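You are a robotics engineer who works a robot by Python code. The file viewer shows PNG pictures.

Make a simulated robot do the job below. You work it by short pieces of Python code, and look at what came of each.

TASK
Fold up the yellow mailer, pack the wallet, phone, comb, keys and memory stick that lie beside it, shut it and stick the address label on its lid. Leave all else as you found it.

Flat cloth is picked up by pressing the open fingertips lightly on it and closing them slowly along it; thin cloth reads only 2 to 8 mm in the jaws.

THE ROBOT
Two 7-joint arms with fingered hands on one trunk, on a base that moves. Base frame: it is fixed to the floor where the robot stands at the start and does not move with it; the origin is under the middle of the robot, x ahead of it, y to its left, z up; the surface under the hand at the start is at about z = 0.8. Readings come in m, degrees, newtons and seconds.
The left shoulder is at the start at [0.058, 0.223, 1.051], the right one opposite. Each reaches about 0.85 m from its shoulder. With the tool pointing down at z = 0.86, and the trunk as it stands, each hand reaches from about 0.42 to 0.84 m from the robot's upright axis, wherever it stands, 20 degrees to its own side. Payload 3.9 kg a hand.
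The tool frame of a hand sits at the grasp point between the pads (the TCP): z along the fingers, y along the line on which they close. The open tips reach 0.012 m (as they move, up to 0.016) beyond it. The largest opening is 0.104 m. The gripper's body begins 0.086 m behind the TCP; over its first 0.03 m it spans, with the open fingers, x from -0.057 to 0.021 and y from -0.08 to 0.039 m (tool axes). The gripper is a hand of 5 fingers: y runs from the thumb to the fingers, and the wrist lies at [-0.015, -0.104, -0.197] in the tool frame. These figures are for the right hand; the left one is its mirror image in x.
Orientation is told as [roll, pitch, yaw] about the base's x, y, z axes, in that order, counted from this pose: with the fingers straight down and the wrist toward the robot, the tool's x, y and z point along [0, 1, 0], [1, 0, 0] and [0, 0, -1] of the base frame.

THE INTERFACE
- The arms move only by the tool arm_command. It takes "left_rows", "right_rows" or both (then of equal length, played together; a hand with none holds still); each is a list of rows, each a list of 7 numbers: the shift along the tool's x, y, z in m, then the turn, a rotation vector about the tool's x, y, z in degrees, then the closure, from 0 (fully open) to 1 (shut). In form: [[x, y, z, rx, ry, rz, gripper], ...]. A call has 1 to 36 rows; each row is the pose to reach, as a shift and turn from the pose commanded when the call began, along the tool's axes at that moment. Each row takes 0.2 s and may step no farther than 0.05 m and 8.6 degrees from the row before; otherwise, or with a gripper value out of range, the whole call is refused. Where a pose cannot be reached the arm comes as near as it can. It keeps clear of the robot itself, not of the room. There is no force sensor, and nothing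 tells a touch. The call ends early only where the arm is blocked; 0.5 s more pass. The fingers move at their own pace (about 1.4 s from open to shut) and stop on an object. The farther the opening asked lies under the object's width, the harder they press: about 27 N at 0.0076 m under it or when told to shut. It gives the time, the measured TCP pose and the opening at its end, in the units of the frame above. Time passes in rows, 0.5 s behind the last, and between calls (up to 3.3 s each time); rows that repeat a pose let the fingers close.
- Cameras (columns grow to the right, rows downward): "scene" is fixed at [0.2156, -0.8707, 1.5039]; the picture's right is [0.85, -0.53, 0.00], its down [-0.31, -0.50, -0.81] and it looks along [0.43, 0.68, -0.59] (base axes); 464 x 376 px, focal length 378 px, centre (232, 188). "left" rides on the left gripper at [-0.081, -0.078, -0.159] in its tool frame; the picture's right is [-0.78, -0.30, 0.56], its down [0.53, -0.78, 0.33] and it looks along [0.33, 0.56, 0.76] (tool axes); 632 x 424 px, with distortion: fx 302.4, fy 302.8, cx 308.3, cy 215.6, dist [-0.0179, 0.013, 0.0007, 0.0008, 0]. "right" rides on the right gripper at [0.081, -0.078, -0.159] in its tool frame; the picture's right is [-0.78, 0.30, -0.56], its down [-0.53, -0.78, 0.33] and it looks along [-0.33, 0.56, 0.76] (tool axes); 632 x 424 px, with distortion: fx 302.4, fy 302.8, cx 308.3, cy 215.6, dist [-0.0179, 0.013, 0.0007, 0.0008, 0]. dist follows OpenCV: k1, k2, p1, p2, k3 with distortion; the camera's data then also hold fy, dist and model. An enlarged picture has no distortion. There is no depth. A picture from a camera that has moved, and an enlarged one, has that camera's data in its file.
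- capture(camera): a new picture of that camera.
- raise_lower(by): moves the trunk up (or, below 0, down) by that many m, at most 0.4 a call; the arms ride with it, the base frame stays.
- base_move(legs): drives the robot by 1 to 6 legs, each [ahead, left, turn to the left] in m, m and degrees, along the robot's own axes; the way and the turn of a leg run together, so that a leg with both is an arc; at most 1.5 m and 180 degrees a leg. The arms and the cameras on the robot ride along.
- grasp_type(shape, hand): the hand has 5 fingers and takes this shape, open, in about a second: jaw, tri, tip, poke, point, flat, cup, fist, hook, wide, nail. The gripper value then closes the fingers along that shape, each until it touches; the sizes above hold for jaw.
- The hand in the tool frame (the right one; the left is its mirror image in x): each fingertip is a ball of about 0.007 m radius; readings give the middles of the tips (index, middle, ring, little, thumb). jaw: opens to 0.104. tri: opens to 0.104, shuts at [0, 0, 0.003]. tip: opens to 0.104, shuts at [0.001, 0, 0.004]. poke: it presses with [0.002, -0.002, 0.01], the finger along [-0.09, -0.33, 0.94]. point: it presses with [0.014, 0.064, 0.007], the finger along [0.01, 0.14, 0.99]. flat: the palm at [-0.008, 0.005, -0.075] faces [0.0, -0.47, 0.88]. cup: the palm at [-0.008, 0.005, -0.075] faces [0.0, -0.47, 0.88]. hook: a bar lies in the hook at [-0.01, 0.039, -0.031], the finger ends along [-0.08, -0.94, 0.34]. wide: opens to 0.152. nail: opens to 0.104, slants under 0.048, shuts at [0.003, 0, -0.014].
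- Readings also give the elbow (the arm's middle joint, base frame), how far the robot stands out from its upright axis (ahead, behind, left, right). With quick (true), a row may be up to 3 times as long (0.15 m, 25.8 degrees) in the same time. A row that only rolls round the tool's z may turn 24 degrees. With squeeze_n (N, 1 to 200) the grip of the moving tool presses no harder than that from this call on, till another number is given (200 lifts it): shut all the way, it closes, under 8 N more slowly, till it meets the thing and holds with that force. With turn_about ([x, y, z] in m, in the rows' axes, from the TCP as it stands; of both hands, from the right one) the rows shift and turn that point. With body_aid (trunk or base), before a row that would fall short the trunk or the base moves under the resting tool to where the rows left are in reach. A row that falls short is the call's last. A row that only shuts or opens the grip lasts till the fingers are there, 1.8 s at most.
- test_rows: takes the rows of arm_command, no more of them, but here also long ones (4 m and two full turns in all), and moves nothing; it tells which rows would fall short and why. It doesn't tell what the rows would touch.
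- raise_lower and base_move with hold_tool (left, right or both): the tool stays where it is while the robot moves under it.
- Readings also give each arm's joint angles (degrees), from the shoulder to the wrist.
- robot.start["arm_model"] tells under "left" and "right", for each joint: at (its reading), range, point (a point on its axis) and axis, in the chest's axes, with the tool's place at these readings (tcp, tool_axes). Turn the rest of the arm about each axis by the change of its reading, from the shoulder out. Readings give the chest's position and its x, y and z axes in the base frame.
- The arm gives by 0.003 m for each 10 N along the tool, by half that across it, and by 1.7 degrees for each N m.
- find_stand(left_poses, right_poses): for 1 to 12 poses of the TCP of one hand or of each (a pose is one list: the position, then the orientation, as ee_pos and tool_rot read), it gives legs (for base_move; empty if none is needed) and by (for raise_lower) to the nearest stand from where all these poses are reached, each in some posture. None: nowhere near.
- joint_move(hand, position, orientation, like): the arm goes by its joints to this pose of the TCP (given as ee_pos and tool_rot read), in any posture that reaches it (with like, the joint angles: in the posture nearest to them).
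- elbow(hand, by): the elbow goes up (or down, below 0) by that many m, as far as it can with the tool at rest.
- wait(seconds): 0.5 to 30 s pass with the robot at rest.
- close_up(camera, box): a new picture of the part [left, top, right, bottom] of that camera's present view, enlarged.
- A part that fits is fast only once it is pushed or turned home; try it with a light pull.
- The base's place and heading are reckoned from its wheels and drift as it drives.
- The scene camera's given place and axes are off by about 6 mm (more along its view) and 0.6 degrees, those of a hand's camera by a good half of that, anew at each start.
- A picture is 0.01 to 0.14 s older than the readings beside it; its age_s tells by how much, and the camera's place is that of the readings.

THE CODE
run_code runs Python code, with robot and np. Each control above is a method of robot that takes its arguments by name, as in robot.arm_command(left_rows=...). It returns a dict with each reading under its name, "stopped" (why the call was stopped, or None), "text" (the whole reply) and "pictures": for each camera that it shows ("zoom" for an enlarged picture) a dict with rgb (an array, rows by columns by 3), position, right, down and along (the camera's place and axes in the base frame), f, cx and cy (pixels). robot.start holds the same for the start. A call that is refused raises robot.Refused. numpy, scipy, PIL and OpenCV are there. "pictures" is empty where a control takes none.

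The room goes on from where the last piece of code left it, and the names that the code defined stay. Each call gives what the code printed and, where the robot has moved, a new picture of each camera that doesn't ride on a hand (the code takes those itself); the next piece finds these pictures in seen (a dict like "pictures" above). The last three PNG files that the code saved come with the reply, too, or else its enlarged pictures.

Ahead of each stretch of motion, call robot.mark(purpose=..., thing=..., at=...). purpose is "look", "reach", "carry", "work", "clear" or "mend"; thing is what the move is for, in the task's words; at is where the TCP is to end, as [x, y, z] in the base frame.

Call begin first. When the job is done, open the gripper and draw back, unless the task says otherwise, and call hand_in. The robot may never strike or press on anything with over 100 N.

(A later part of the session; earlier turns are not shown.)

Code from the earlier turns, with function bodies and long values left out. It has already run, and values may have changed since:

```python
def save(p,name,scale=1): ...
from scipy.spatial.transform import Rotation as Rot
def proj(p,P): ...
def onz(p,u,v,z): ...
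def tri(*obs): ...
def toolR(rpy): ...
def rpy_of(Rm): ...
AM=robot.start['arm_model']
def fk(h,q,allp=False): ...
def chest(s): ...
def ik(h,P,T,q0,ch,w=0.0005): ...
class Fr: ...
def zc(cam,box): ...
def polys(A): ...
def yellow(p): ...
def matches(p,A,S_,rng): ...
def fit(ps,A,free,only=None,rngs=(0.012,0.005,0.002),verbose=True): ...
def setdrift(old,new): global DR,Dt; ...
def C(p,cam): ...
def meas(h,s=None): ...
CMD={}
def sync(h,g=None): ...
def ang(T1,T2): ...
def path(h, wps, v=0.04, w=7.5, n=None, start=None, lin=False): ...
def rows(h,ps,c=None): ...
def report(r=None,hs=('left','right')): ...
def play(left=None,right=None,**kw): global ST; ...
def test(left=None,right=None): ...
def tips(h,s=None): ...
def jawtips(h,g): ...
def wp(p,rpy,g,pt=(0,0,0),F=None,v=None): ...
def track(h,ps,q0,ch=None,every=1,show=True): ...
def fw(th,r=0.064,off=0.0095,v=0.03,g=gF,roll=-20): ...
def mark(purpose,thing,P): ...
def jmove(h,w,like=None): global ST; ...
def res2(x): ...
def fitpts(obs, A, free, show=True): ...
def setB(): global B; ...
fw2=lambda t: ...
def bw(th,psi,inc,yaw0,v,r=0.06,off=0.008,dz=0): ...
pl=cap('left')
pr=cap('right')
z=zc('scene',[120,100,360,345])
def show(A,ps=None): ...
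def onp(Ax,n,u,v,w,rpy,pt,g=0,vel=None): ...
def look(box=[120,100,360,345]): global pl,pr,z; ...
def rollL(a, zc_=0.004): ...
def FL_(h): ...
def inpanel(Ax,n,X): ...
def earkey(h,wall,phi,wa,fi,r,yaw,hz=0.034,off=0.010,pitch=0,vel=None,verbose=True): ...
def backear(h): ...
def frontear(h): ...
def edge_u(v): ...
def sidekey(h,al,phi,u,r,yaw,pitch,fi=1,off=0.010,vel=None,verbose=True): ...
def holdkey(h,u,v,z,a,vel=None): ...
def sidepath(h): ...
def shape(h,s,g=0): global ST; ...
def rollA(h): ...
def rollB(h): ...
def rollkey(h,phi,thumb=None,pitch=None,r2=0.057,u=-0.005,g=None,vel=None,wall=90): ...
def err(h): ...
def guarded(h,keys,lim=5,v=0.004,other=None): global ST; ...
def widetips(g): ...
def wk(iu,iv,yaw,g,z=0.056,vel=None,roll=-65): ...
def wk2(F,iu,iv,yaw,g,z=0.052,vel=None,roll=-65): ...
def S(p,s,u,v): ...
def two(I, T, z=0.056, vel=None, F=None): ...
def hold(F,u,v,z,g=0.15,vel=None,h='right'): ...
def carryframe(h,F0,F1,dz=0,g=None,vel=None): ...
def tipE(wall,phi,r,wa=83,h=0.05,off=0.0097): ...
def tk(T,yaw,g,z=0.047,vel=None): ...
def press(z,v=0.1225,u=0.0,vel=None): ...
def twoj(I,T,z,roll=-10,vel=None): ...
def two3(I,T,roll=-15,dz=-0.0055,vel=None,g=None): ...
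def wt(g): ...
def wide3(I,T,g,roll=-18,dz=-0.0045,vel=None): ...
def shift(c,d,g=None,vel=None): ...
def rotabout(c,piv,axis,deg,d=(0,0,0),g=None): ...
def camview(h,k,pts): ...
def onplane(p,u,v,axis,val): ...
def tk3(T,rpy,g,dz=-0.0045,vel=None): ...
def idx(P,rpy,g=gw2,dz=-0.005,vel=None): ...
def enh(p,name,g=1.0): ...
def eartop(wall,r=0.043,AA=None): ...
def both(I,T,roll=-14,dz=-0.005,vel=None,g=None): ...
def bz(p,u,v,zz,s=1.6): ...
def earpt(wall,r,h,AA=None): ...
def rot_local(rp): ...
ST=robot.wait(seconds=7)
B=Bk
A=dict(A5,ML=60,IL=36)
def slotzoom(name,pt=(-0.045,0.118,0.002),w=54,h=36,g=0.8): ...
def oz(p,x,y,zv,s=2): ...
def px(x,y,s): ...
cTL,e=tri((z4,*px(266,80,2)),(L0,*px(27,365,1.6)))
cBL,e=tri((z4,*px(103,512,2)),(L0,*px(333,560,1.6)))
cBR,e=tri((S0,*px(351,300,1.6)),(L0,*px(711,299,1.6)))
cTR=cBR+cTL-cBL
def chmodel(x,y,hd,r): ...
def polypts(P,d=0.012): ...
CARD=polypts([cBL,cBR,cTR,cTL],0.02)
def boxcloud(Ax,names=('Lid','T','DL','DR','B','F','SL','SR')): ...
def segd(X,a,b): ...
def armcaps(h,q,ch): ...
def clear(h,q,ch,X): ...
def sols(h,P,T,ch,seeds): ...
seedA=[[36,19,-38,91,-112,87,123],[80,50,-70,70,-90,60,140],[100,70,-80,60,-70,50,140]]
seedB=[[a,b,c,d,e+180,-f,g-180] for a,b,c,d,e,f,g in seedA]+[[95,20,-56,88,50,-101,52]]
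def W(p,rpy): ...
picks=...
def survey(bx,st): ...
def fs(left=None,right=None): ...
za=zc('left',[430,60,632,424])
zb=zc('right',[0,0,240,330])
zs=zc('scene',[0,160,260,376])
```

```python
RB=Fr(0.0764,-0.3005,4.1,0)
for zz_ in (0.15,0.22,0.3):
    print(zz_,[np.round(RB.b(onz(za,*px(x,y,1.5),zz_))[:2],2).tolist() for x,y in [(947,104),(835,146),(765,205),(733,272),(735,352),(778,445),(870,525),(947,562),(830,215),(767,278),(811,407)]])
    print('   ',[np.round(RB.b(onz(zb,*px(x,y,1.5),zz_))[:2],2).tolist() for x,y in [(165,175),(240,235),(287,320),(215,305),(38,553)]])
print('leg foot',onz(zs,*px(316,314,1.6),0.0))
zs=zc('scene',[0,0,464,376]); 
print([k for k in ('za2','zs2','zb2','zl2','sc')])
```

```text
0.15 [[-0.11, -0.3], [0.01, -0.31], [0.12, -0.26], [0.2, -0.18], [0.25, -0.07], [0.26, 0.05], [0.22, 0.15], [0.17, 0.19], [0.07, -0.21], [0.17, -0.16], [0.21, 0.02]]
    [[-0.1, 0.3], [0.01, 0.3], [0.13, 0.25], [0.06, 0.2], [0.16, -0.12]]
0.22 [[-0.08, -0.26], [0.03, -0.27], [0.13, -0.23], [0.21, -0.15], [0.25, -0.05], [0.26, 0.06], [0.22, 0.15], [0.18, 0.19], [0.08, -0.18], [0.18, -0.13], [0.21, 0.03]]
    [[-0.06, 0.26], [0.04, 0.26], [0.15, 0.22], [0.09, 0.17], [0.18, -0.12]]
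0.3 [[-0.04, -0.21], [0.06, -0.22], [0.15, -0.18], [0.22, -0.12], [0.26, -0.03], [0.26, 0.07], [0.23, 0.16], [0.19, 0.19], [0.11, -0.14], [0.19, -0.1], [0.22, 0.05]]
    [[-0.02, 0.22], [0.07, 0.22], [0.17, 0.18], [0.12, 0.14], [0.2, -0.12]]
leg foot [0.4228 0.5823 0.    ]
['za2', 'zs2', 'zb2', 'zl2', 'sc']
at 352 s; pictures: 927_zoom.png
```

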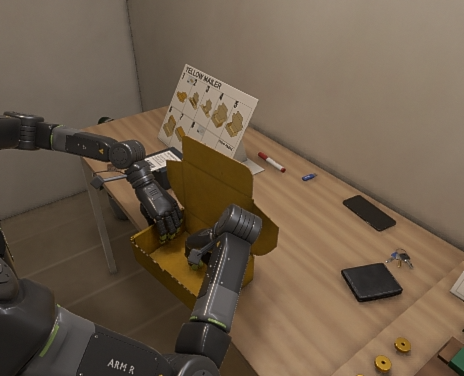

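```python
picks['keys']=('right',W((0.945,-0.54,0.812),(-20,0,100)))
picks['keys30']=('right',W((0.945,-0.54,0.812),(0,0,30)))
picks['stickR20']=('right',W((0.988,-0.142,0.812),(-20,0,85)))
picks['stickR40']=('right',W((0.988,-0.142,0.812),(-40,0,85)))
picks['stickR0']=('right',W((0.993,-0.142,0.812),(0,0,0)))
for k in ('stickL','stickL30','stickR'): picks.pop(k,None)
seedA=[[36,19,-38,91,-112,87,123],[80,50,-70,70,-90,60,140]]
seedB=[[95,20,-56,88,50,-101,52]]
survey((0.535,-0.16,4),(0.27,-0.30,4,0.0))
survey((0.535,-0.16,4),(0.26,-0.32,20,0.0))
survey((0.535,-0.16,4),(0.26,-0.28,20,0.07))
```

```text
box (0.535, -0.16, 4) stand (0.27, -0.3, 4, 0.0)
   wallet [((0.247, 'up'), 90, 94, 135), ((0.247, 'up'), 90, 65, 134), ((0.247, 'up'), 90, -84, -43)]
   keys [((0.227, 'up'), 51, 91, 82), ((0.246, 'up'), 51, 77, 82), ((0.233, 'up'), 51, -88, -96)]
   phone [((0.152, 'up'), 52, -70, 43)]
   stickR30 [((0.012, 'up'), 29, 51, 116), ((0.031, 'up'), 29, 43, 121), ((0.022, 'up'), 29, -49, -60)]
   comb [((0.145, 'hand'), 82, 114, 64), ((0.145, 'hand'), 82, 101, 57), ((0.145, 'hand'), 82, -102, -122)]
   keys30 [((0.235, 'up'), 73, 81, 164), ((0.246, 'up'), 73, 71, 171), ((0.247, 'up'), 73, -67, -5)]
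   stickR20 []
   stickR40 [((0.033, 'fore'), 45, 49, 123), ((0.066, 'fore'), 45, 36, 136), ((0.06, 'fore'), 45, -40, -46)]
   stickR0 []
   inR90 [((0.015, 'fore2'), 130, 109, 171), ((0.015, 'fore2'), 130, -9, 157), ((0.006, 'fore2'), 130, -76, 13)]
   inR0 [((0.011, 'fore'), 119, -93, 136), ((-0.03, 'fore'), 119, -114, 124)]
   inL [((0.015, 'fore2'), 143, 97, 157), ((0.015, 'fore2'), 143, 58, 158), ((0.015, 'fore2'), 143, -64, -21)]
box (0.535, -0.16, 4) stand (0.26, -0.32, 20, 0.0)
   wallet [((0.227, 'up'), 101, 99, 137), ((0.227, 'up'), 101, 55, 133), ((0.227, 'up'), 101, -55, -46)]
   keys [((0.219, 'up'), 69, 90, 90), ((0.227, 'up'), 69, 70, 87), ((0.221, 'up'), 69, -87, -89)]
   phone [((0.168, 'up'), 71, -77, 51)]
   stickR30 [((0.055, 'up'), 56, 61, 130), ((0.091, 'up'), 56, 45, 143), ((0.084, 'up'), 56, -51, -40)]
   comb [((0.145, 'hand'), 63, 114, 59), ((0.145, 'hand'), 63, 113, 58), ((0.145, 'hand'), 63, -114, -120)]
   keys30 [((0.22, 'up'), 87, 84, 169), ((0.223, 'up'), 87, 81, 171), ((0.227, 'up'), 87, -57, 3)]
   stickR20 [((0.042, 'up'), 43, 64, 126), ((0.07, 'up'), 43, 51, 132), ((0.058, 'up'), 43, -59, -49)]
   stickR40 [((0.068, 'up'), 65, 57, 131), ((0.102, 'up'), 65, 42, 152), ((0.102, 'up'), 65, -42, -27)]
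   stickR0 [((0.009, 'up'), 36, -71, 56)]
   inR90 [((0.014, 'fore2'), 138, -17, 150), ((-0.003, 'fore2'), 138, -76, 24)]
   inR0 [((-0.016, 'fore'), 123, -93, 146), ((-0.038, 'fore'), 123, -114, 137)]
   inL [((0.015, 'fore2'), 128, 102, 148), ((0.015, 'fore2'), 128, 66, 148), ((0.015, 'fore2'), 128, -85, -30)]
box (0.535, -0.16, 4) stand (0.26, -0.28, 20, 0.07)
   wallet [((0.243, 'up'), 89, 90, 124), ((0.256, 'cam'), 89, 49, 118), ((0.256, 'cam'), 89, -50, -60)]
   keys [((0.205, 'up'), 52, 85, 75), ((0.226, 'up'), 52, 70, 73), ((0.209, 'up'), 52, -83, -104)]
   phone [((0.151, 'up'), 62, -64, 49)]
   stickR30 [((0.028, 'up'), 47, 51, 120), ((0.065, 'up'), 47, 37, 131), ((0.053, 'up'), 47, -43, -51)]
   comb [((0.145, 'hand'), 63, 114, 60), ((0.145, 'hand'), 63, 103, 57), ((0.145, 'hand'), 63, -114, -119)]
   keys30 [((0.216, 'up'), 75, 71, 161), ((0.24, 'up'), 75, 50, 171), ((0.241, 'up'), 75, -49, -7)]
   stickR20 [((0.008, 'up'), 31, 55, 114), ((0.037, 'up'), 31, 46, 117), ((0.019, 'up'), 31, -52, -63)]
   stickR40 [((0.036, 'fore'), 57, 46, 124), ((0.078, 'up'), 57, 32, 145), ((0.079, 'up'), 57, -31, -33)]
   stickR0 [((-0.005, 'up'), 27, -60, 53)]
   inR90 [((0.015, 'fore2'), 135, 97, 164), ((0.015, 'fore2'), 135, 89, 171), ((0.006, 'fore2'), 135, -61, 15)]
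   inR0 [((-0.035, 'fore'), 125, -114, 130), ((-0.035, 'fore'), 125, -114, 130)]
   inL [((0.015, 'fore2'), 121, 96, 139), ((0.015, 'fore2'), 121, 60, 147), ((0.015, 'fore2'), 121, -73, -34)]
at 352 s; pictures: none, as the robot has not moved
```

```python
for k in ('stickR0','stickR20','keys30','stickR40'): picks.pop(k,None)
seedA=[[36,19,-38,91,-112,87,123],[80,50,-70,70,-90,60,140]]
seedB=[[95,20,-56,88,50,-101,52],[60,30,-40,100,70,-90,100]]
survey((0.60,-0.16,13),(0.25,-0.33,20,0.0))
survey((0.60,-0.16,13),(0.25,-0.33,20,0.07))
survey((0.58,-0.17,25),(0.24,-0.35,25,0.03))
```

```text
box (0.6, -0.16, 13) stand (0.25, -0.33, 20, 0.0)
   wallet [((0.238, 'hand'), 99, 97, 138), ((0.238, 'hand'), 99, 55, 134), ((0.238, 'hand'), 99, -56, -44), ((0.238, 'hand'), 99, -89, -39)]
   keys [((0.251, 'up'), 66, 90, 90), ((0.261, 'up'), 66, 71, 87), ((0.255, 'up'), 66, -87, -89), ((0.255, 'up'), 66, -86, -89)]
   phone [((0.134, 'fore2'), 67, -75, 50), ((0.135, 'fore2'), 67, -75, 51)]
   stickR30 [((0.018, 'fore2'), 50, 58, 128), ((0.047, 'fore2'), 50, 44, 139), ((0.039, 'fore2'), 50, -50, -43), ((0.04, 'fore2'), 50, -49, -43)]
   comb [((0.145, 'hand'), 57, 114, 55), ((0.145, 'hand'), 57, 114, 55), ((0.145, 'hand'), 57, -114, -124), ((0.145, 'hand'), 57, -114, -124)]
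   inR90 [((0.015, 'fore2'), 121, 102, 163), ((0.015, 'fore2'), 121, 83, 171), ((0.014, 'fore2'), 121, -76, -5), ((0.014, 'fore2'), 121, -79, -6)]
   inR0 [((0.04, 'hand'), 119, -92, 121), ((0.033, 'fore'), 119, -114, 102), ((0.033, 'fore'), 119, -114, 102)]
   inL [((0.015, 'fore2'), 116, 102, 148), ((0.015, 'fore2'), 116, 66, 150), ((0.015, 'fore2'), 116, -85, -29), ((0.015, 'fore2'), 116, -88, -29)]
box (0.6, -0.16, 13) stand (0.25, -0.33, 20, 0.07)
   wallet [((0.238, 'hand'), 91, 86, 131), ((0.238, 'hand'), 91, 48, 128), ((0.238, 'hand'), 91, -52, -49), ((0.238, 'hand'), 91, -74, -46)]
   keys [((0.279, 'hand'), 54, 83, 80), ((0.279, 'hand'), 54, 67, 78), ((0.279, 'hand'), 54, -80, -99), ((0.279, 'hand'), 54, -80, -99)]
   phone [((0.124, 'fore2'), 54, -64, 49), ((0.125, 'fore2'), 54, -63, 50)]
   stickR30 [((-0.007, 'fore2'), 26, 43, 115), ((0.01, 'fore2'), 26, 36, 119), ((0.0, 'fore2'), 26, -41, -62), ((0.001, 'fore2'), 26, -40, -62)]
   comb [((0.145, 'hand'), 43, 114, 46), ((0.145, 'hand'), 43, 109, 45), ((0.145, 'hand'), 43, -114, -133), ((0.145, 'hand'), 43, -114, -133)]
   inR90 [((0.015, 'fore2'), 113, 92, 152), ((0.015, 'fore2'), 113, 57, 169), ((0.014, 'fore2'), 113, -65, -13), ((0.014, 'fore2'), 113, -68, -14)]
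   inR0 [((0.04, 'hand'), 112, -98, 110), ((0.04, 'hand'), 112, -109, 91), ((0.04, 'hand'), 112, -106, 97)]
   inL [((0.015, 'fore2'), 108, 94, 136), ((0.015, 'fore2'), 108, 60, 141), ((0.015, 'fore2'), 108, -75, -39), ((0.015, 'fore2'), 108, -79, -39)]
box (0.58, -0.17, 25) stand (0.24, -0.35, 25, 0.03)
   wallet [((0.251, 'hand'), 99, 95, 136), ((0.251, 'hand'), 99, 48, 133), ((0.251, 'hand'), 99, -48, -46), ((0.251, 'hand'), 99, -86, -41)]
   keys [((0.262, 'up'), 65, 86, 88), ((0.28, 'up'), 65, 66, 85), ((0.266, 'up'), 65, -83, -91), ((0.267, 'up'), 65, -82, -91)]
   phone [((0.138, 'fore2'), 64, -71, 52), ((0.138, 'fore2'), 64, -71, 53)]
   stickR30 [((0.019, 'fore2'), 43, 53, 126), ((0.042, 'fore2'), 43, 40, 136), ((0.035, 'fore2'), 43, -46, -47), ((0.036, 'fore2'), 43, -45, -46)]
   comb [((0.145, 'hand'), 30, 114, 40), ((0.145, 'hand'), 30, 114, 40), ((0.145, 'hand'), 30, -114, -139), ((0.145, 'hand'), 30, -114, -139)]
   inR90 [((0.015, 'fore2'), 116, 98, 151), ((0.015, 'fore2'), 116, 61, 160), ((0.014, 'fore2'), 116, -75, -21), ((0.014, 'fore2'), 116, -78, -22)]
   inR0 [((0.04, 'hand'), 121, -83, 118), ((0.04, 'hand'), 121, -111, 86), ((0.04, 'hand'), 121, -108, 91)]
   inL [((0.015, 'fore2'), 116, 98, 151), ((0.015, 'fore2'), 116, 61, 159), ((0.015, 'fore2'), 116, -75, -22), ((0.015, 'fore2'), 116, -79, -22)]
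at 352 s; pictures: none, as the robot has not moved
```

```python
seedsL=seedA+seedB+[[70,10,-30,80,60,-90,120],[60,40,-60,60,70,-90,-120]]
for st in [(0.0764,-0.3005,4.1,0.13),(0.0764,-0.3005,4.1,0.0),(0.26,-0.33,20,0.0)]:
    ch=chmodel(*st)
    for rpy in [(0,0,-109),(0,0,71)]:
        print(st,rpy,[np.round(q).astype(int).tolist() for q in sols('left',*W((0.53,0.255,0.812),rpy),ch,seedsL)])
F1=Fr(0.60,-0.16,20,A['z'])
k=carryframe('left',B,F1,g=1.0)
ps=path('left',[k],v=0.02)
test(left=ps)
qs=track('left',ps,ST['left_joint angles'],every=3)
```

```text
(0.0764, -0.3005, 4.1, 0.13) (0, 0, -109) []
(0.0764, -0.3005, 4.1, 0.13) (0, 0, 71) [[64, 63, -83, 81, 41, -72, 99], [51, 61, -65, 81, 35, -76, 94], [46, 60, -57, 81, 32, -78, 91], [44, 59, -54, 81, 31, -79, 90]]
(0.0764, -0.3005, 4.1, 0.0) (0, 0, -109) [[92, 49, -79, 23, -71, 115, 46], [92, 49, -79, 23, -71, 115, 46], [92, 49, -79, 23, 109, -115, -134], [92, 49, -79, 23, 109, -115, -134], [92, 49, -80, 23, 109, -115, -135]]
(0.0764, -0.3005, 4.1, 0.0) (0, 0, 71) [[-29, 135, -1, 100, 76, -48, 115], [70, 75, -62, 100, 45, -91, 90], [57, 72, -45, 100, 42, -94, 86], [55, 71, -42, 100, 41, -95, 86]]
(0.26, -0.33, 20, 0.0) (0, 0, -109) [[81, 60, -66, 60, -71, 115, 56], [81, 60, -66, 60, -71, 115, 56], [81, 60, -66, 60, 109, -115, -124], [81, 60, -66, 60, 109, -115, -124], [81, 60, -66, 60, 109, -115, -124]]
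(0.26, -0.33, 20, 0.0) (0, 0, 71) [[-23, 147, -12, 118, 59, -34, 131], [72, 82, -68, 118, 47, -86, 89], [51, 79, -45, 118, 45, -89, 86], [50, 79, -43, 118, 45, -89, 86]]
9 rows: every row is in reach
left fingertips at the last pose, as now bent (base frame): [[0.553, -0.063, 0.831], [0.569, -0.058, 0.831], [0.584, -0.053, 0.835], [0.6, -0.048, 0.848], [0.548, -0.03, 0.83]]
0 [ 51.  50. -69. 106. -94.  51. 143.] err 0.000 0.0 margin 29 elbow [-0.14  0.51  0.24] wrist [0.02 0.25 0.22]
3 [ 52.  51. -66.  98. -87.  53. 135.] err 0.000 0.0 margin 37 elbow [-0.14  0.51  0.25] wrist [0.06 0.29 0.22]
6 [ 53.  50. -64.  89. -82.  56. 127.] err 0.000 0.0 margin 45 elbow [-0.14  0.51  0.25] wrist [0.1  0.32 0.22]
8 [ 54.  49. -62.  82. -79.  58. 122.] err 0.000 0.0 margin 50 elbow [-0.13  0.51  0.25] wrist [0.12 0.34 0.22]
at 352 s; pictures: scene
```

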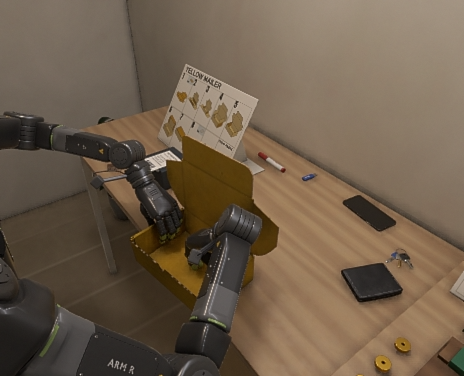

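```python
F1=Fr(0.595,-0.165,18,A['z'])
c=CMD['left']; cl=(c[0]+B.R@np.array([0,-0.001,-0.001]),c[1],1.0)
k=carryframe('left',B,F1,dz=-0.001,g=1.0)
mark('carry','mailer',k[0])
play(left=[cl],squeeze_n=15)
Rp=path('right',[wp((0.0,-0.028,0.05),(0,0,90),0.76,v=0.025),wp((-0.015,-0.04,0.12),(0,0,90),0.7),wp((-0.05,-0.15,0.24),(0,0,80),0.4)],v=0.04)
Lp=[cl]*4+path('left',[(cl[0]+(k[0]-cl[0])*0.06,cl[1],1.0,0.007),(cl[0]+(k[0]-cl[0])*0.92,k[1],1.0,0.018),k+(0.008,)],start=cl)
print(len(Rp),len(Lp)); test(left=Lp,right=Rp)
play(left=Lp,right=Rp)
look([120,80,360,325])
B0=B; A.update(x=0.595,y=-0.165,yaw=13)
show(A)
```

```text
["left joints allow a turn about the tool's z of: [350.0, -20.0]"]
t 352.2
left box [-0.0053  0.1208  0.0323] rpy [  0.2  -4.8 -90.1] err mm [ 0.7 -2.   6.5] deg 0.8 gap 0.0059 q [ 51.  50. -69. 109. -96.  51. 146.]
right box [ 0.0051 -0.0263  0.0115] rpy [-0.3  0.2 90.4] err mm [2.2 1.3 8.5] deg 0.4 gap 0.026 q [  36.   19.  -38.   91. -112.   87.  123.]
8 15
15 rows: every row is in reach
left fingertips at the last pose, as now bent (base frame): [[0.549, -0.059, 0.83], [0.565, -0.054, 0.83], [0.581, -0.05, 0.834], [0.595, -0.043, 0.845], [0.548, -0.036, 0.828]]
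right fingertips at the last pose, as now bent (base frame): [[0.462, -0.43, 1.041], [0.478, -0.428, 1.041], [0.495, -0.427, 1.045], [0.51, -0.424, 1.057], [0.469, -0.468, 1.042]]
["left joints allow a turn about the tool's z of: [320.0, -30.0]", "right joints allow a turn about the tool's z of: [20.0, -320.0]"]
t 355.9
left box [0.1226 0.2191 0.0304] rpy [ -0.1  -5.2 -85. ] err mm [ 2.4 -1.1  4.6] deg 1.2 gap 0.0037 q [ 54.  49. -62.  81. -77.  60. 119.]
right box [-0.0473 -0.1518  0.2423] rpy [ 0.2  0.1 79.8] err mm [ 2.7 -1.8  2.3] deg 0.3 gap 0.0624 q [ 55.  44. -29. 112. -82.  98. 149.]
at 356 s; pictures: scene, a.png, b.png, c.png
```

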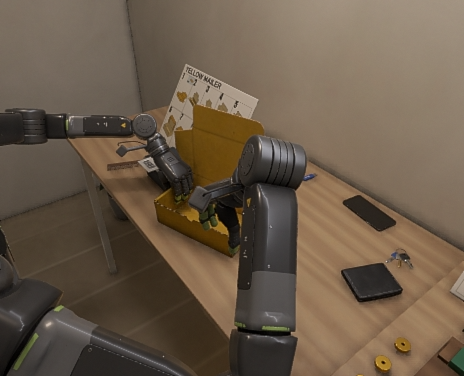

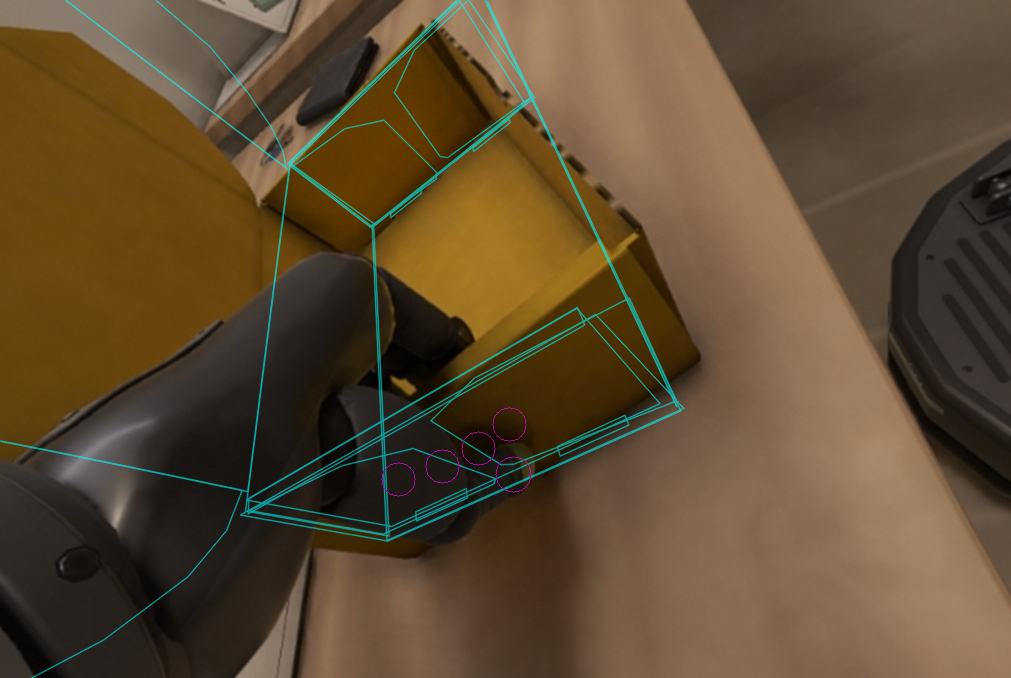

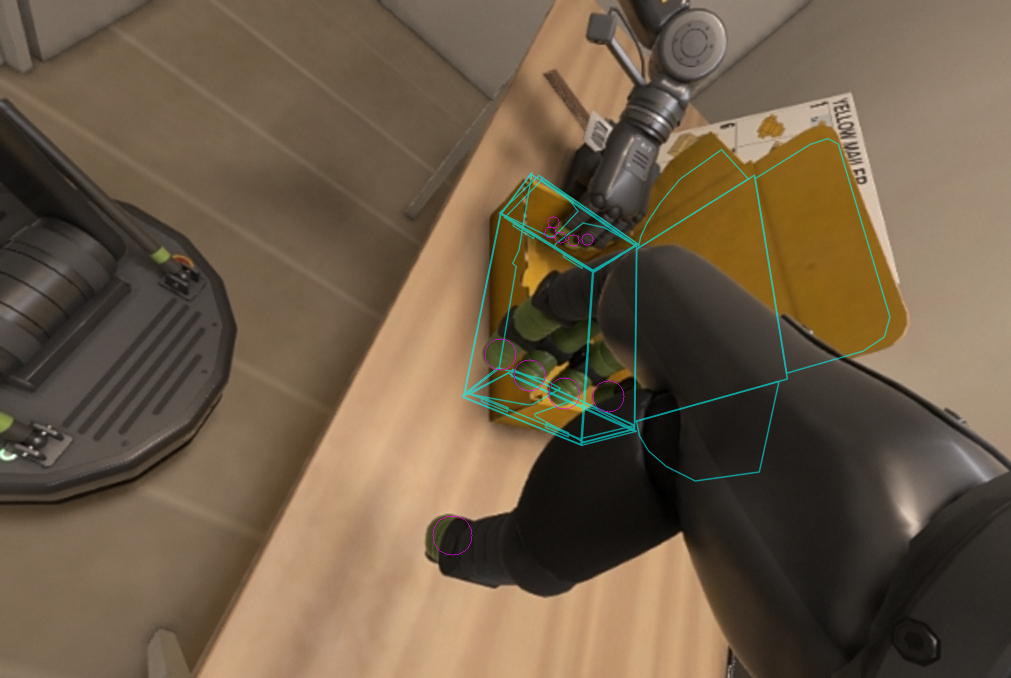

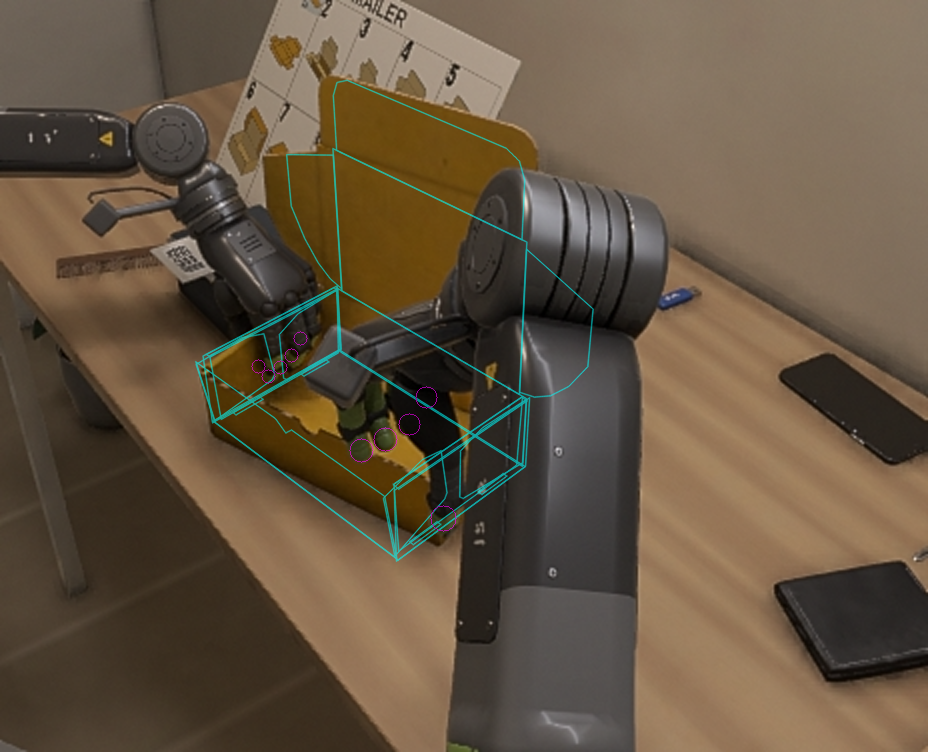

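```python
A.update(x=0.607,y=-0.163,yaw=21)
A=fit([pl,pr,z],A,['x','y','yaw'],only=['base','F','Lid','T','DL','SL'],rngs=(0.015,0.008,0.004))
A=fit([pl,pr,z],A,['x','y','yaw','F','B','Lid'],only=['base','F','Lid','T','DL','SL'],rngs=(0.004,0.002))
setB(); show(A); report()
```

```text
{'x': 0.6067, 'y': -0.1622, 'yaw': 22.7413} n 188 med mm 1.94
{'x': 0.6046, 'y': -0.1624, 'yaw': 23.5292, 'F': 82.6775, 'B': 85.5537, 'Lid': 4.497} n 194 med mm 0.74
left box [-0.0017  0.1237  0.0304] rpy [ -0.1  -5.2 -95.6] err mm [ 2.1 -1.5  4.6] deg 1.2 gap 0.0037 q [ 54.  49. -62.  81. -77.  60. 119.]
right box [-0.2373 -0.2094  0.2423] rpy [ 0.2  0.1 69.2] err mm [ 2.3 -2.3  2.3] deg 0.3 gap 0.0624 q [ 55.  44. -29. 112. -82.  98. 149.]
at 356 s; pictures: a.png, b.png, c.png
```

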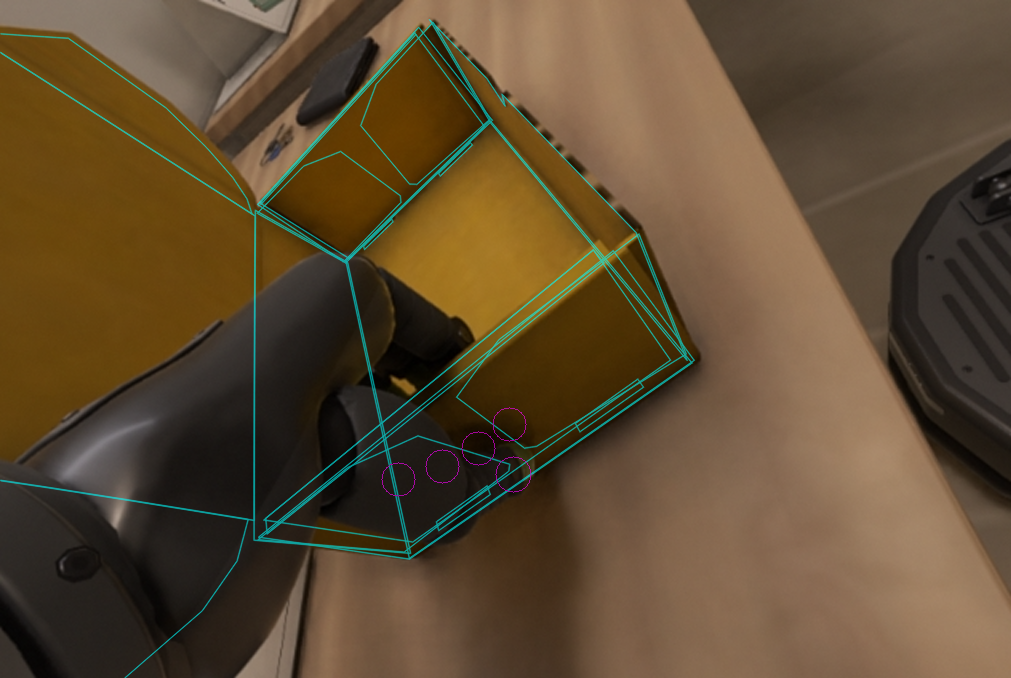

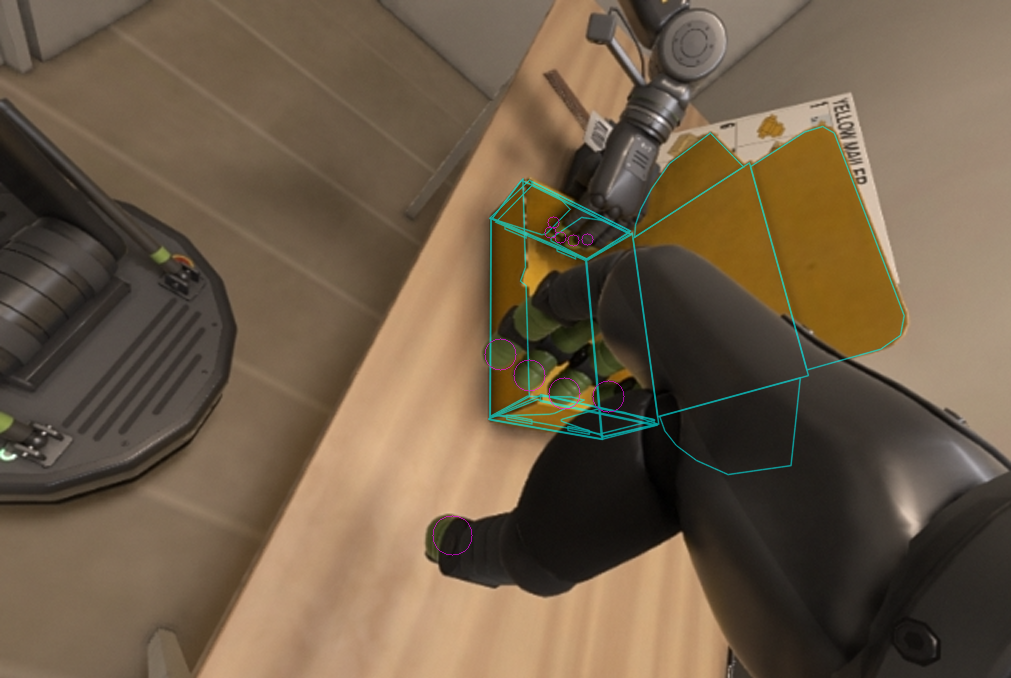

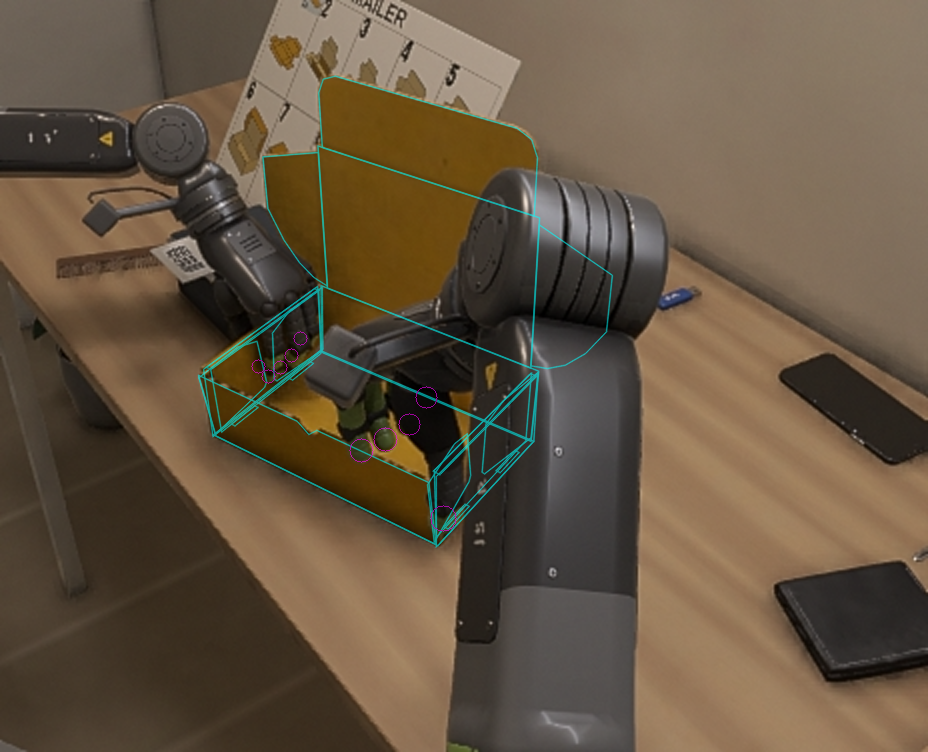

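```python
picks.pop('comb',None)
picks['stickR20']=('right',W((0.988,-0.142,0.812),(-20,0,85)))
picks['stickR40']=('right',W((0.988,-0.142,0.812),(-40,0,85)))
seedA=[]; seedB=[[95,20,-56,88,50,-101,52],[60,30,-40,100,70,-90,100],[100,70,-80,60,110,-50,-40]]
survey((0.605,-0.162,23.5),(0.27,-0.33,22,0.0))
survey((0.59,-0.16,13),(0.27,-0.33,22,0.0))
c=proj(pr,np.array([0.52,0.26,0.805])); zr=zc('right',[c[0]-54,c[1]-36,c[0]+54,c[1]+36]); save(zr,'a.png',1.5)
zs=zc('scene',[128,140,192,192]); save(zs,'b.png',2)
```

```text
box (0.605, -0.162, 23.5) stand (0.27, -0.33, 22, 0.0)
   wallet [((0.25, 'hand'), 105, -52, -44), ((0.25, 'hand'), 105, -95, -39), ((0.25, 'hand'), 105, -53, -44)]
   keys [((0.247, 'up'), 74, -88, -86), ((0.249, 'up'), 75, -86, -86), ((0.255, 'up'), 75, -62, -93)]
   phone [((0.126, 'fore2'), 76, -79, 54), ((0.126, 'fore2'), 76, -78, 55), ((0.127, 'fore2'), 76, -69, 64)]
   stickR30 [((0.04, 'fore2'), 61, -51, -34), ((0.041, 'fore2'), 61, -51, -34), ((0.047, 'fore2'), 61, -37, -27)]
   stickR20 [((0.045, 'fore2'), 49, -59, -44), ((0.046, 'fore2'), 49, -58, -43), ((0.058, 'fore2'), 49, -44, -40)]
   stickR40 [((0.028, 'fore2'), 69, -43, -21), ((0.028, 'fore2'), 69, -43, -20), ((0.03, 'fore2'), 69, -38, -15)]
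   inR90 [((0.021, 'fore2'), 119, -79, -16), ((0.021, 'fore2'), 119, -83, -17), ((0.021, 'fore2'), 119, -51, -14)]
   inR0 [((0.042, 'fore2'), 124, -114, 91), ((0.046, 'hand'), 124, -113, 94), ((0.046, 'hand'), 124, -111, 97)]
   inL [((0.021, 'fore2'), 123, -78, -15), ((0.021, 'fore2'), 123, -82, -16), ((0.021, 'fore2'), 123, -51, -14)]
box (0.59, -0.16, 13) stand (0.27, -0.33, 22, 0.0)
   wallet [((0.241, 'hand'), 105, -52, -44), ((0.241, 'hand'), 105, -95, -39), ((0.241, 'hand'), 105, -53, -44)]
   keys [((0.24, 'up'), 74, -88, -86), ((0.241, 'up'), 75, -86, -86), ((0.242, 'up'), 75, -62, -93)]
   phone [((0.145, 'fore2'), 76, -79, 54), ((0.145, 'fore2'), 76, -78, 55), ((0.148, 'fore2'), 76, -69, 64)]
   stickR30 [((0.064, 'fore2'), 61, -51, -34), ((0.065, 'fore2'), 61, -51, -34), ((0.073, 'fore2'), 61, -37, -27)]
   stickR20 [((0.059, 'fore'), 49, -59, -44), ((0.061, 'fore'), 49, -58, -43), ((0.078, 'fore'), 49, -44, -40)]
   stickR40 [((0.057, 'fore2'), 69, -43, -21), ((0.058, 'fore2'), 69, -43, -20), ((0.06, 'fore2'), 69, -38, -15)]
   inR90 [((0.02, 'fore2'), 127, -74, 1), ((0.02, 'fore2'), 127, -78, 0), ((0.018, 'fore2'), 127, -54, 8)]
   inR0 [((0.005, 'fore'), 123, -114, 114), ((0.005, 'fore'), 123, -114, 114), ((0.005, 'fore'), 123, -114, 114)]
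   inL [((0.021, 'fore2'), 121, -84, -27), ((0.021, 'fore2'), 121, -88, -27), ((0.021, 'fore2'), 121, -54, -29)]
at 356 s; pictures: a.png, b.png
```

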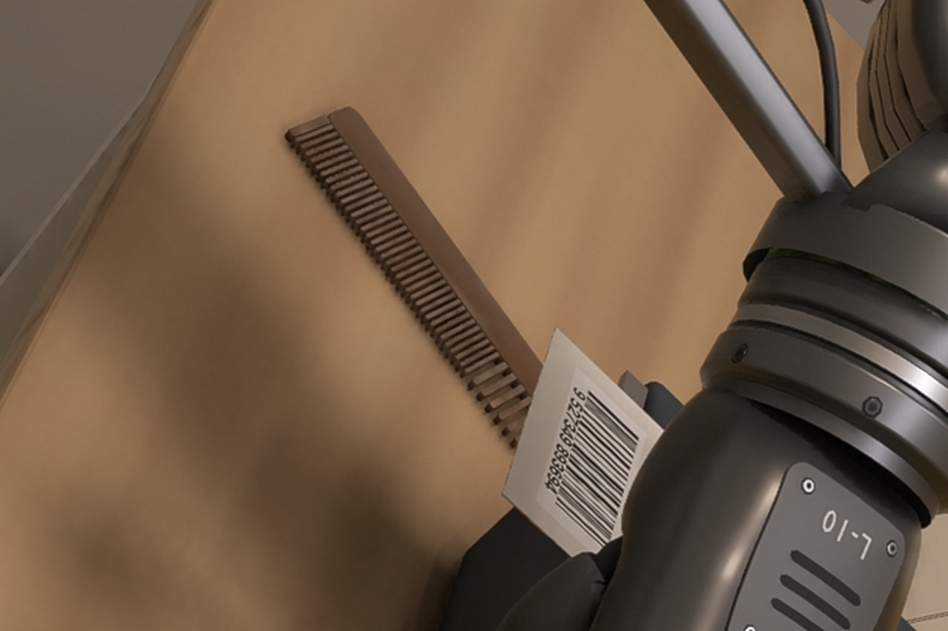

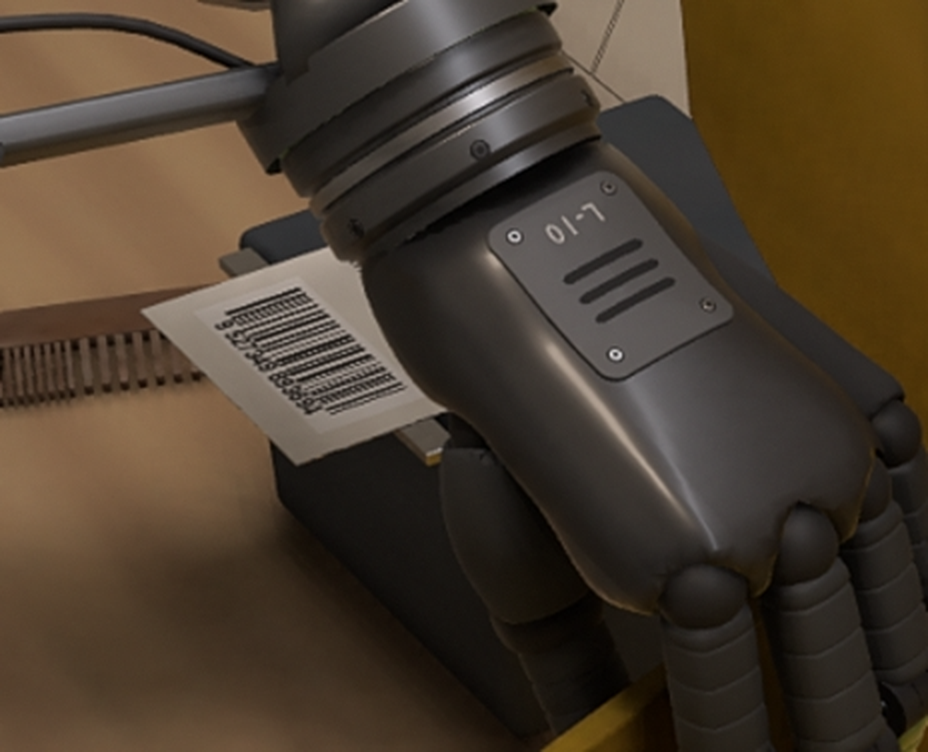

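```python
zs2=zc('scene',[100,140,164,192]); save(zs2,'b.png',2)
ZT=0.802
for x,y in [(285,133),(349,106),(543,366),(513,443)]: print(np.round(onz(zr,*px(x,y,1.5),ZT+0.004),4))
print('label',tri((zr,*px(556,328,1.5)),(zs,*px(141,311,2))),tri((zr,*px(502,493,1.5)),(zs,*px(296,465,2))))
def jsim(h,q0,q1,X,ch=None,n=12):
    ch=ch or chest(ST); out=[]
    for t in np.linspace(0,1,n):
        q=np.array(q0)*(1-t)+np.array(q1)*t; P,T=fk(h,q); P=ch[0]+ch[1]@P
        out.append((np.round(P,2).tolist(),round(float(np.linalg.norm(X-P,axis=1).min()-0.07),2),clear(h,q,ch,X)))
    for o in out: print(o)
X=np.r_[boxcloud(A),CARD]
ch=chest(ST)
wl0=wp((-0.05,0.16,0.20),(0,0,-90),0.6)
q0=ik('left',wl0[0],wl0[1],ST['left_joint angles'],ch)[0]; print(np.round(q0),wl0[0])
wl1=W((0.50,0.24,0.93),(0,0,71)); q1=ik('left',*wl1,np.array([60,60,-70,90,40,-85,95.]),ch)[0]; print(np.round(q1))
jsim('left',q0,q1,X)
```

```text
[0.4429 0.2544 0.806 ]
[0.4545 0.2933 0.806 ]
[0.5456 0.267  0.806 ]
[0.5471 0.2219 0.806 ]
label (array([0.5153, 0.1316, 0.882 ]), [0.0002, 0.0002]) (array([0.5196, 0.0549, 0.8833]), [0.0002, 0.0002])
[ 68.  62. -57. 105. -78.  72. 147.] [ 0.4948 -0.0357  1.0036]
[ 63.  72. -66.  99.  44. -90.  93.]
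([0.49, -0.04, 1.0], 0.06, (0.096, 'hand'))
([0.52, -0.08, 1.04], 0.06, (0.09, 'hand'))
([0.55, -0.1, 1.08], 0.04, (0.086, 'hand'))
([0.58, -0.1, 1.12], 0.01, (0.086, 'hand'))
([0.62, -0.07, 1.15], -0.01, (0.091, 'hand'))
([0.65, -0.02, 1.16], -0.01, (0.103, 'hand'))
([0.68, 0.04, 1.16], 0.03, (0.122, 'hand'))
([0.68, 0.1, 1.13], 0.07, (0.144, 'hand'))
([0.67, 0.16, 1.08], 0.09, (0.144, 'cam'))
([0.63, 0.21, 1.02], 0.1, (0.143, 'cam'))
([0.57, 0.23, 0.97], 0.12, (0.134, 'cam'))
([0.5, 0.24, 0.93], 0.16, (0.123, 'cam'))
at 356 s; pictures: b.png
```

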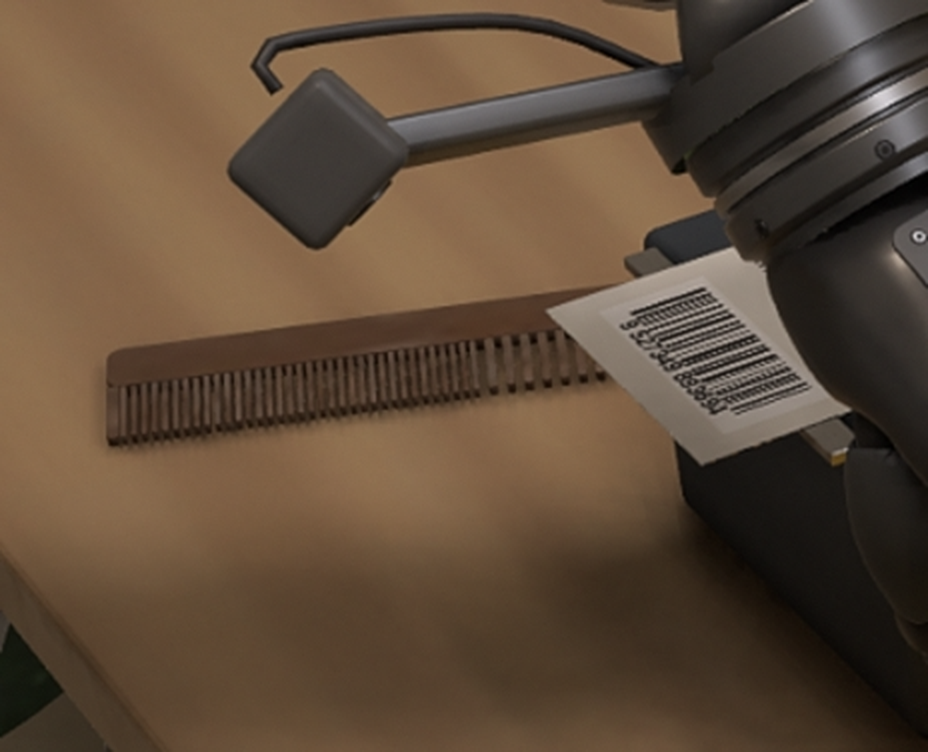

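```python
WF=Fr(0,0,0,0)
def ww(p,rpy,g,v=None): return (np.array(p,float),toolR(rpy),g)+((v,) if v else ())
c=CMD['left']
k1=ww((0.43,0.10,1.03),(0,0,-65),0.45)
ps=[(c[0],c[1],0.78)]+path('left',[shift((c[0],c[1],0.78),(0,0.001,0.04),0.74,0.025),shift((c[0],c[1],0.74),(-0.01,0.003,0.11),0.7),k1],v=0.045,start=(c[0],c[1],0.78))
qs=track('left',ps,ST['left_joint angles'],show=False)
print([clear('left',q,ch,X)[0] for q in qs]); print(np.round([p[0] for p in ps],3))
wl1=W((0.515,0.25,0.90),(0,0,73)); q1=ik('left',*wl1,np.array([60,60,-70,90,40,-85,95.]),ch)[0]; print(np.round(q1))
jsim('left',qs[-1],q1,X)
```

```text
[0.02, 0.023, 0.023, 0.026, 0.035, 0.05, 0.062, 0.079, 0.104, 0.133, 0.161, 0.193]
[[ 0.551 -0.049  0.829]
 [ 0.551 -0.048  0.844]
 [ 0.551 -0.048  0.864]
 [ 0.549 -0.049  0.892]
 [ 0.544 -0.05   0.927]
 [ 0.537 -0.049  0.95 ]
 [ 0.527 -0.041  0.97 ]
 [ 0.513 -0.025  0.989]
 [ 0.497 -0.002  1.005]
 [ 0.477  0.027  1.018]
 [ 0.455  0.061  1.026]
 [ 0.43   0.1    1.03 ]]
[ 62.  68. -68.  92.  42. -86.  94.]
([0.43, 0.1, 1.03], 0.12, (0.193, 'hand'))
([0.48, 0.06, 1.05], 0.07, (0.179, 'hand'))
([0.52, 0.04, 1.09], 0.05, (0.174, 'hand'))
([0.57, 0.04, 1.12], 0.03, (0.169, 'hand'))
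([0.61, 0.06, 1.14], 0.04, (0.173, 'hand'))
([0.64, 0.1, 1.15], 0.07, (0.183, 'hand'))
([0.66, 0.14, 1.13], 0.11, (0.184, 'hand'))
([0.67, 0.19, 1.1], 0.11, (0.18, 'cam'))
([0.66, 0.23, 1.05], 0.1, (0.169, 'cam'))
([0.62, 0.25, 1.0], 0.09, (0.148, 'cam'))
([0.58, 0.26, 0.94], 0.11, (0.127, 'cam'))
([0.51, 0.25, 0.9], 0.14, (0.11, 'cam'))
at 356 s; pictures: none, as the robot has not moved
```

```python
c=CMD['left']
k1=ww((0.41,0.14,1.03),(0,0,-62),0.3)
mark('clear','mailer',k1[0])
ps=[(c[0],c[1],0.78)]+path('left',[shift((c[0],c[1],0.78),(0,0.001,0.04),0.74,0.025),shift((c[0],c[1],0.74),(-0.01,0.003,0.11),0.7),k1],v=0.048,start=(c[0],c[1],0.78))
play(left=ps,squeeze_n=200)
combP=np.array([0.528,0.2505,0.802])
mark('reach','comb',combP+[0,0,0.004])
jmove('left',ww((0.52,0.25,0.93),(0,0,73.5),0.3),like=[62,68,-68,92,42,-86,94])
shape('left','nail')
look([100,90,340,285])
enh(pl,'a.png'); enh(pr,'b.png'); save(z,'c.png',2)
```

```text
["left joints allow a turn about the tool's z of: [300.0, -40.0]"]
t 360.4
left box [-0.0559  0.3563  0.224 ] rpy [  0.   -1.2 -85.8] err mm [ 1.8  1.4 -2.4] deg 1.2 gap 0.0722 q [ 60.  90. -52. 100. -56.  75. 120.]
right box [-0.2371 -0.2063  0.241 ] rpy [ 0.2  0.1 69.2] err mm [2.5 0.8 1. ] deg 0.3 gap 0.0624 q [ 55.  44. -29. 112. -82.  98. 149.]
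t 364.8 None
left box [0.0879 0.4109 0.1246] rpy [-0.1  0.2 49.7] err mm [ 0.8 -1.  -1.8] deg 0.4 gap 0.0723 q [ 62.  68. -62.  93.  42. -91.  91.]
right box [-0.2367 -0.2064  0.2408] rpy [ 0.2  0.1 69.2] err mm [2.9 0.7 0.8] deg 0.3 gap 0.0624 q [ 55.  44. -29. 112. -82.  98. 149.]
t 365.7 None [[-0.0007, 0.0584, 0.0013], [0.0091, -0.0034, -0.0419], [0.0251, -0.0071, -0.0531], [0.0349, -0.0096, -0.056], [0.0001, -0.0585, 0.0017]]
at 367 s; pictures: scene, a.png, b.png, c.png
```

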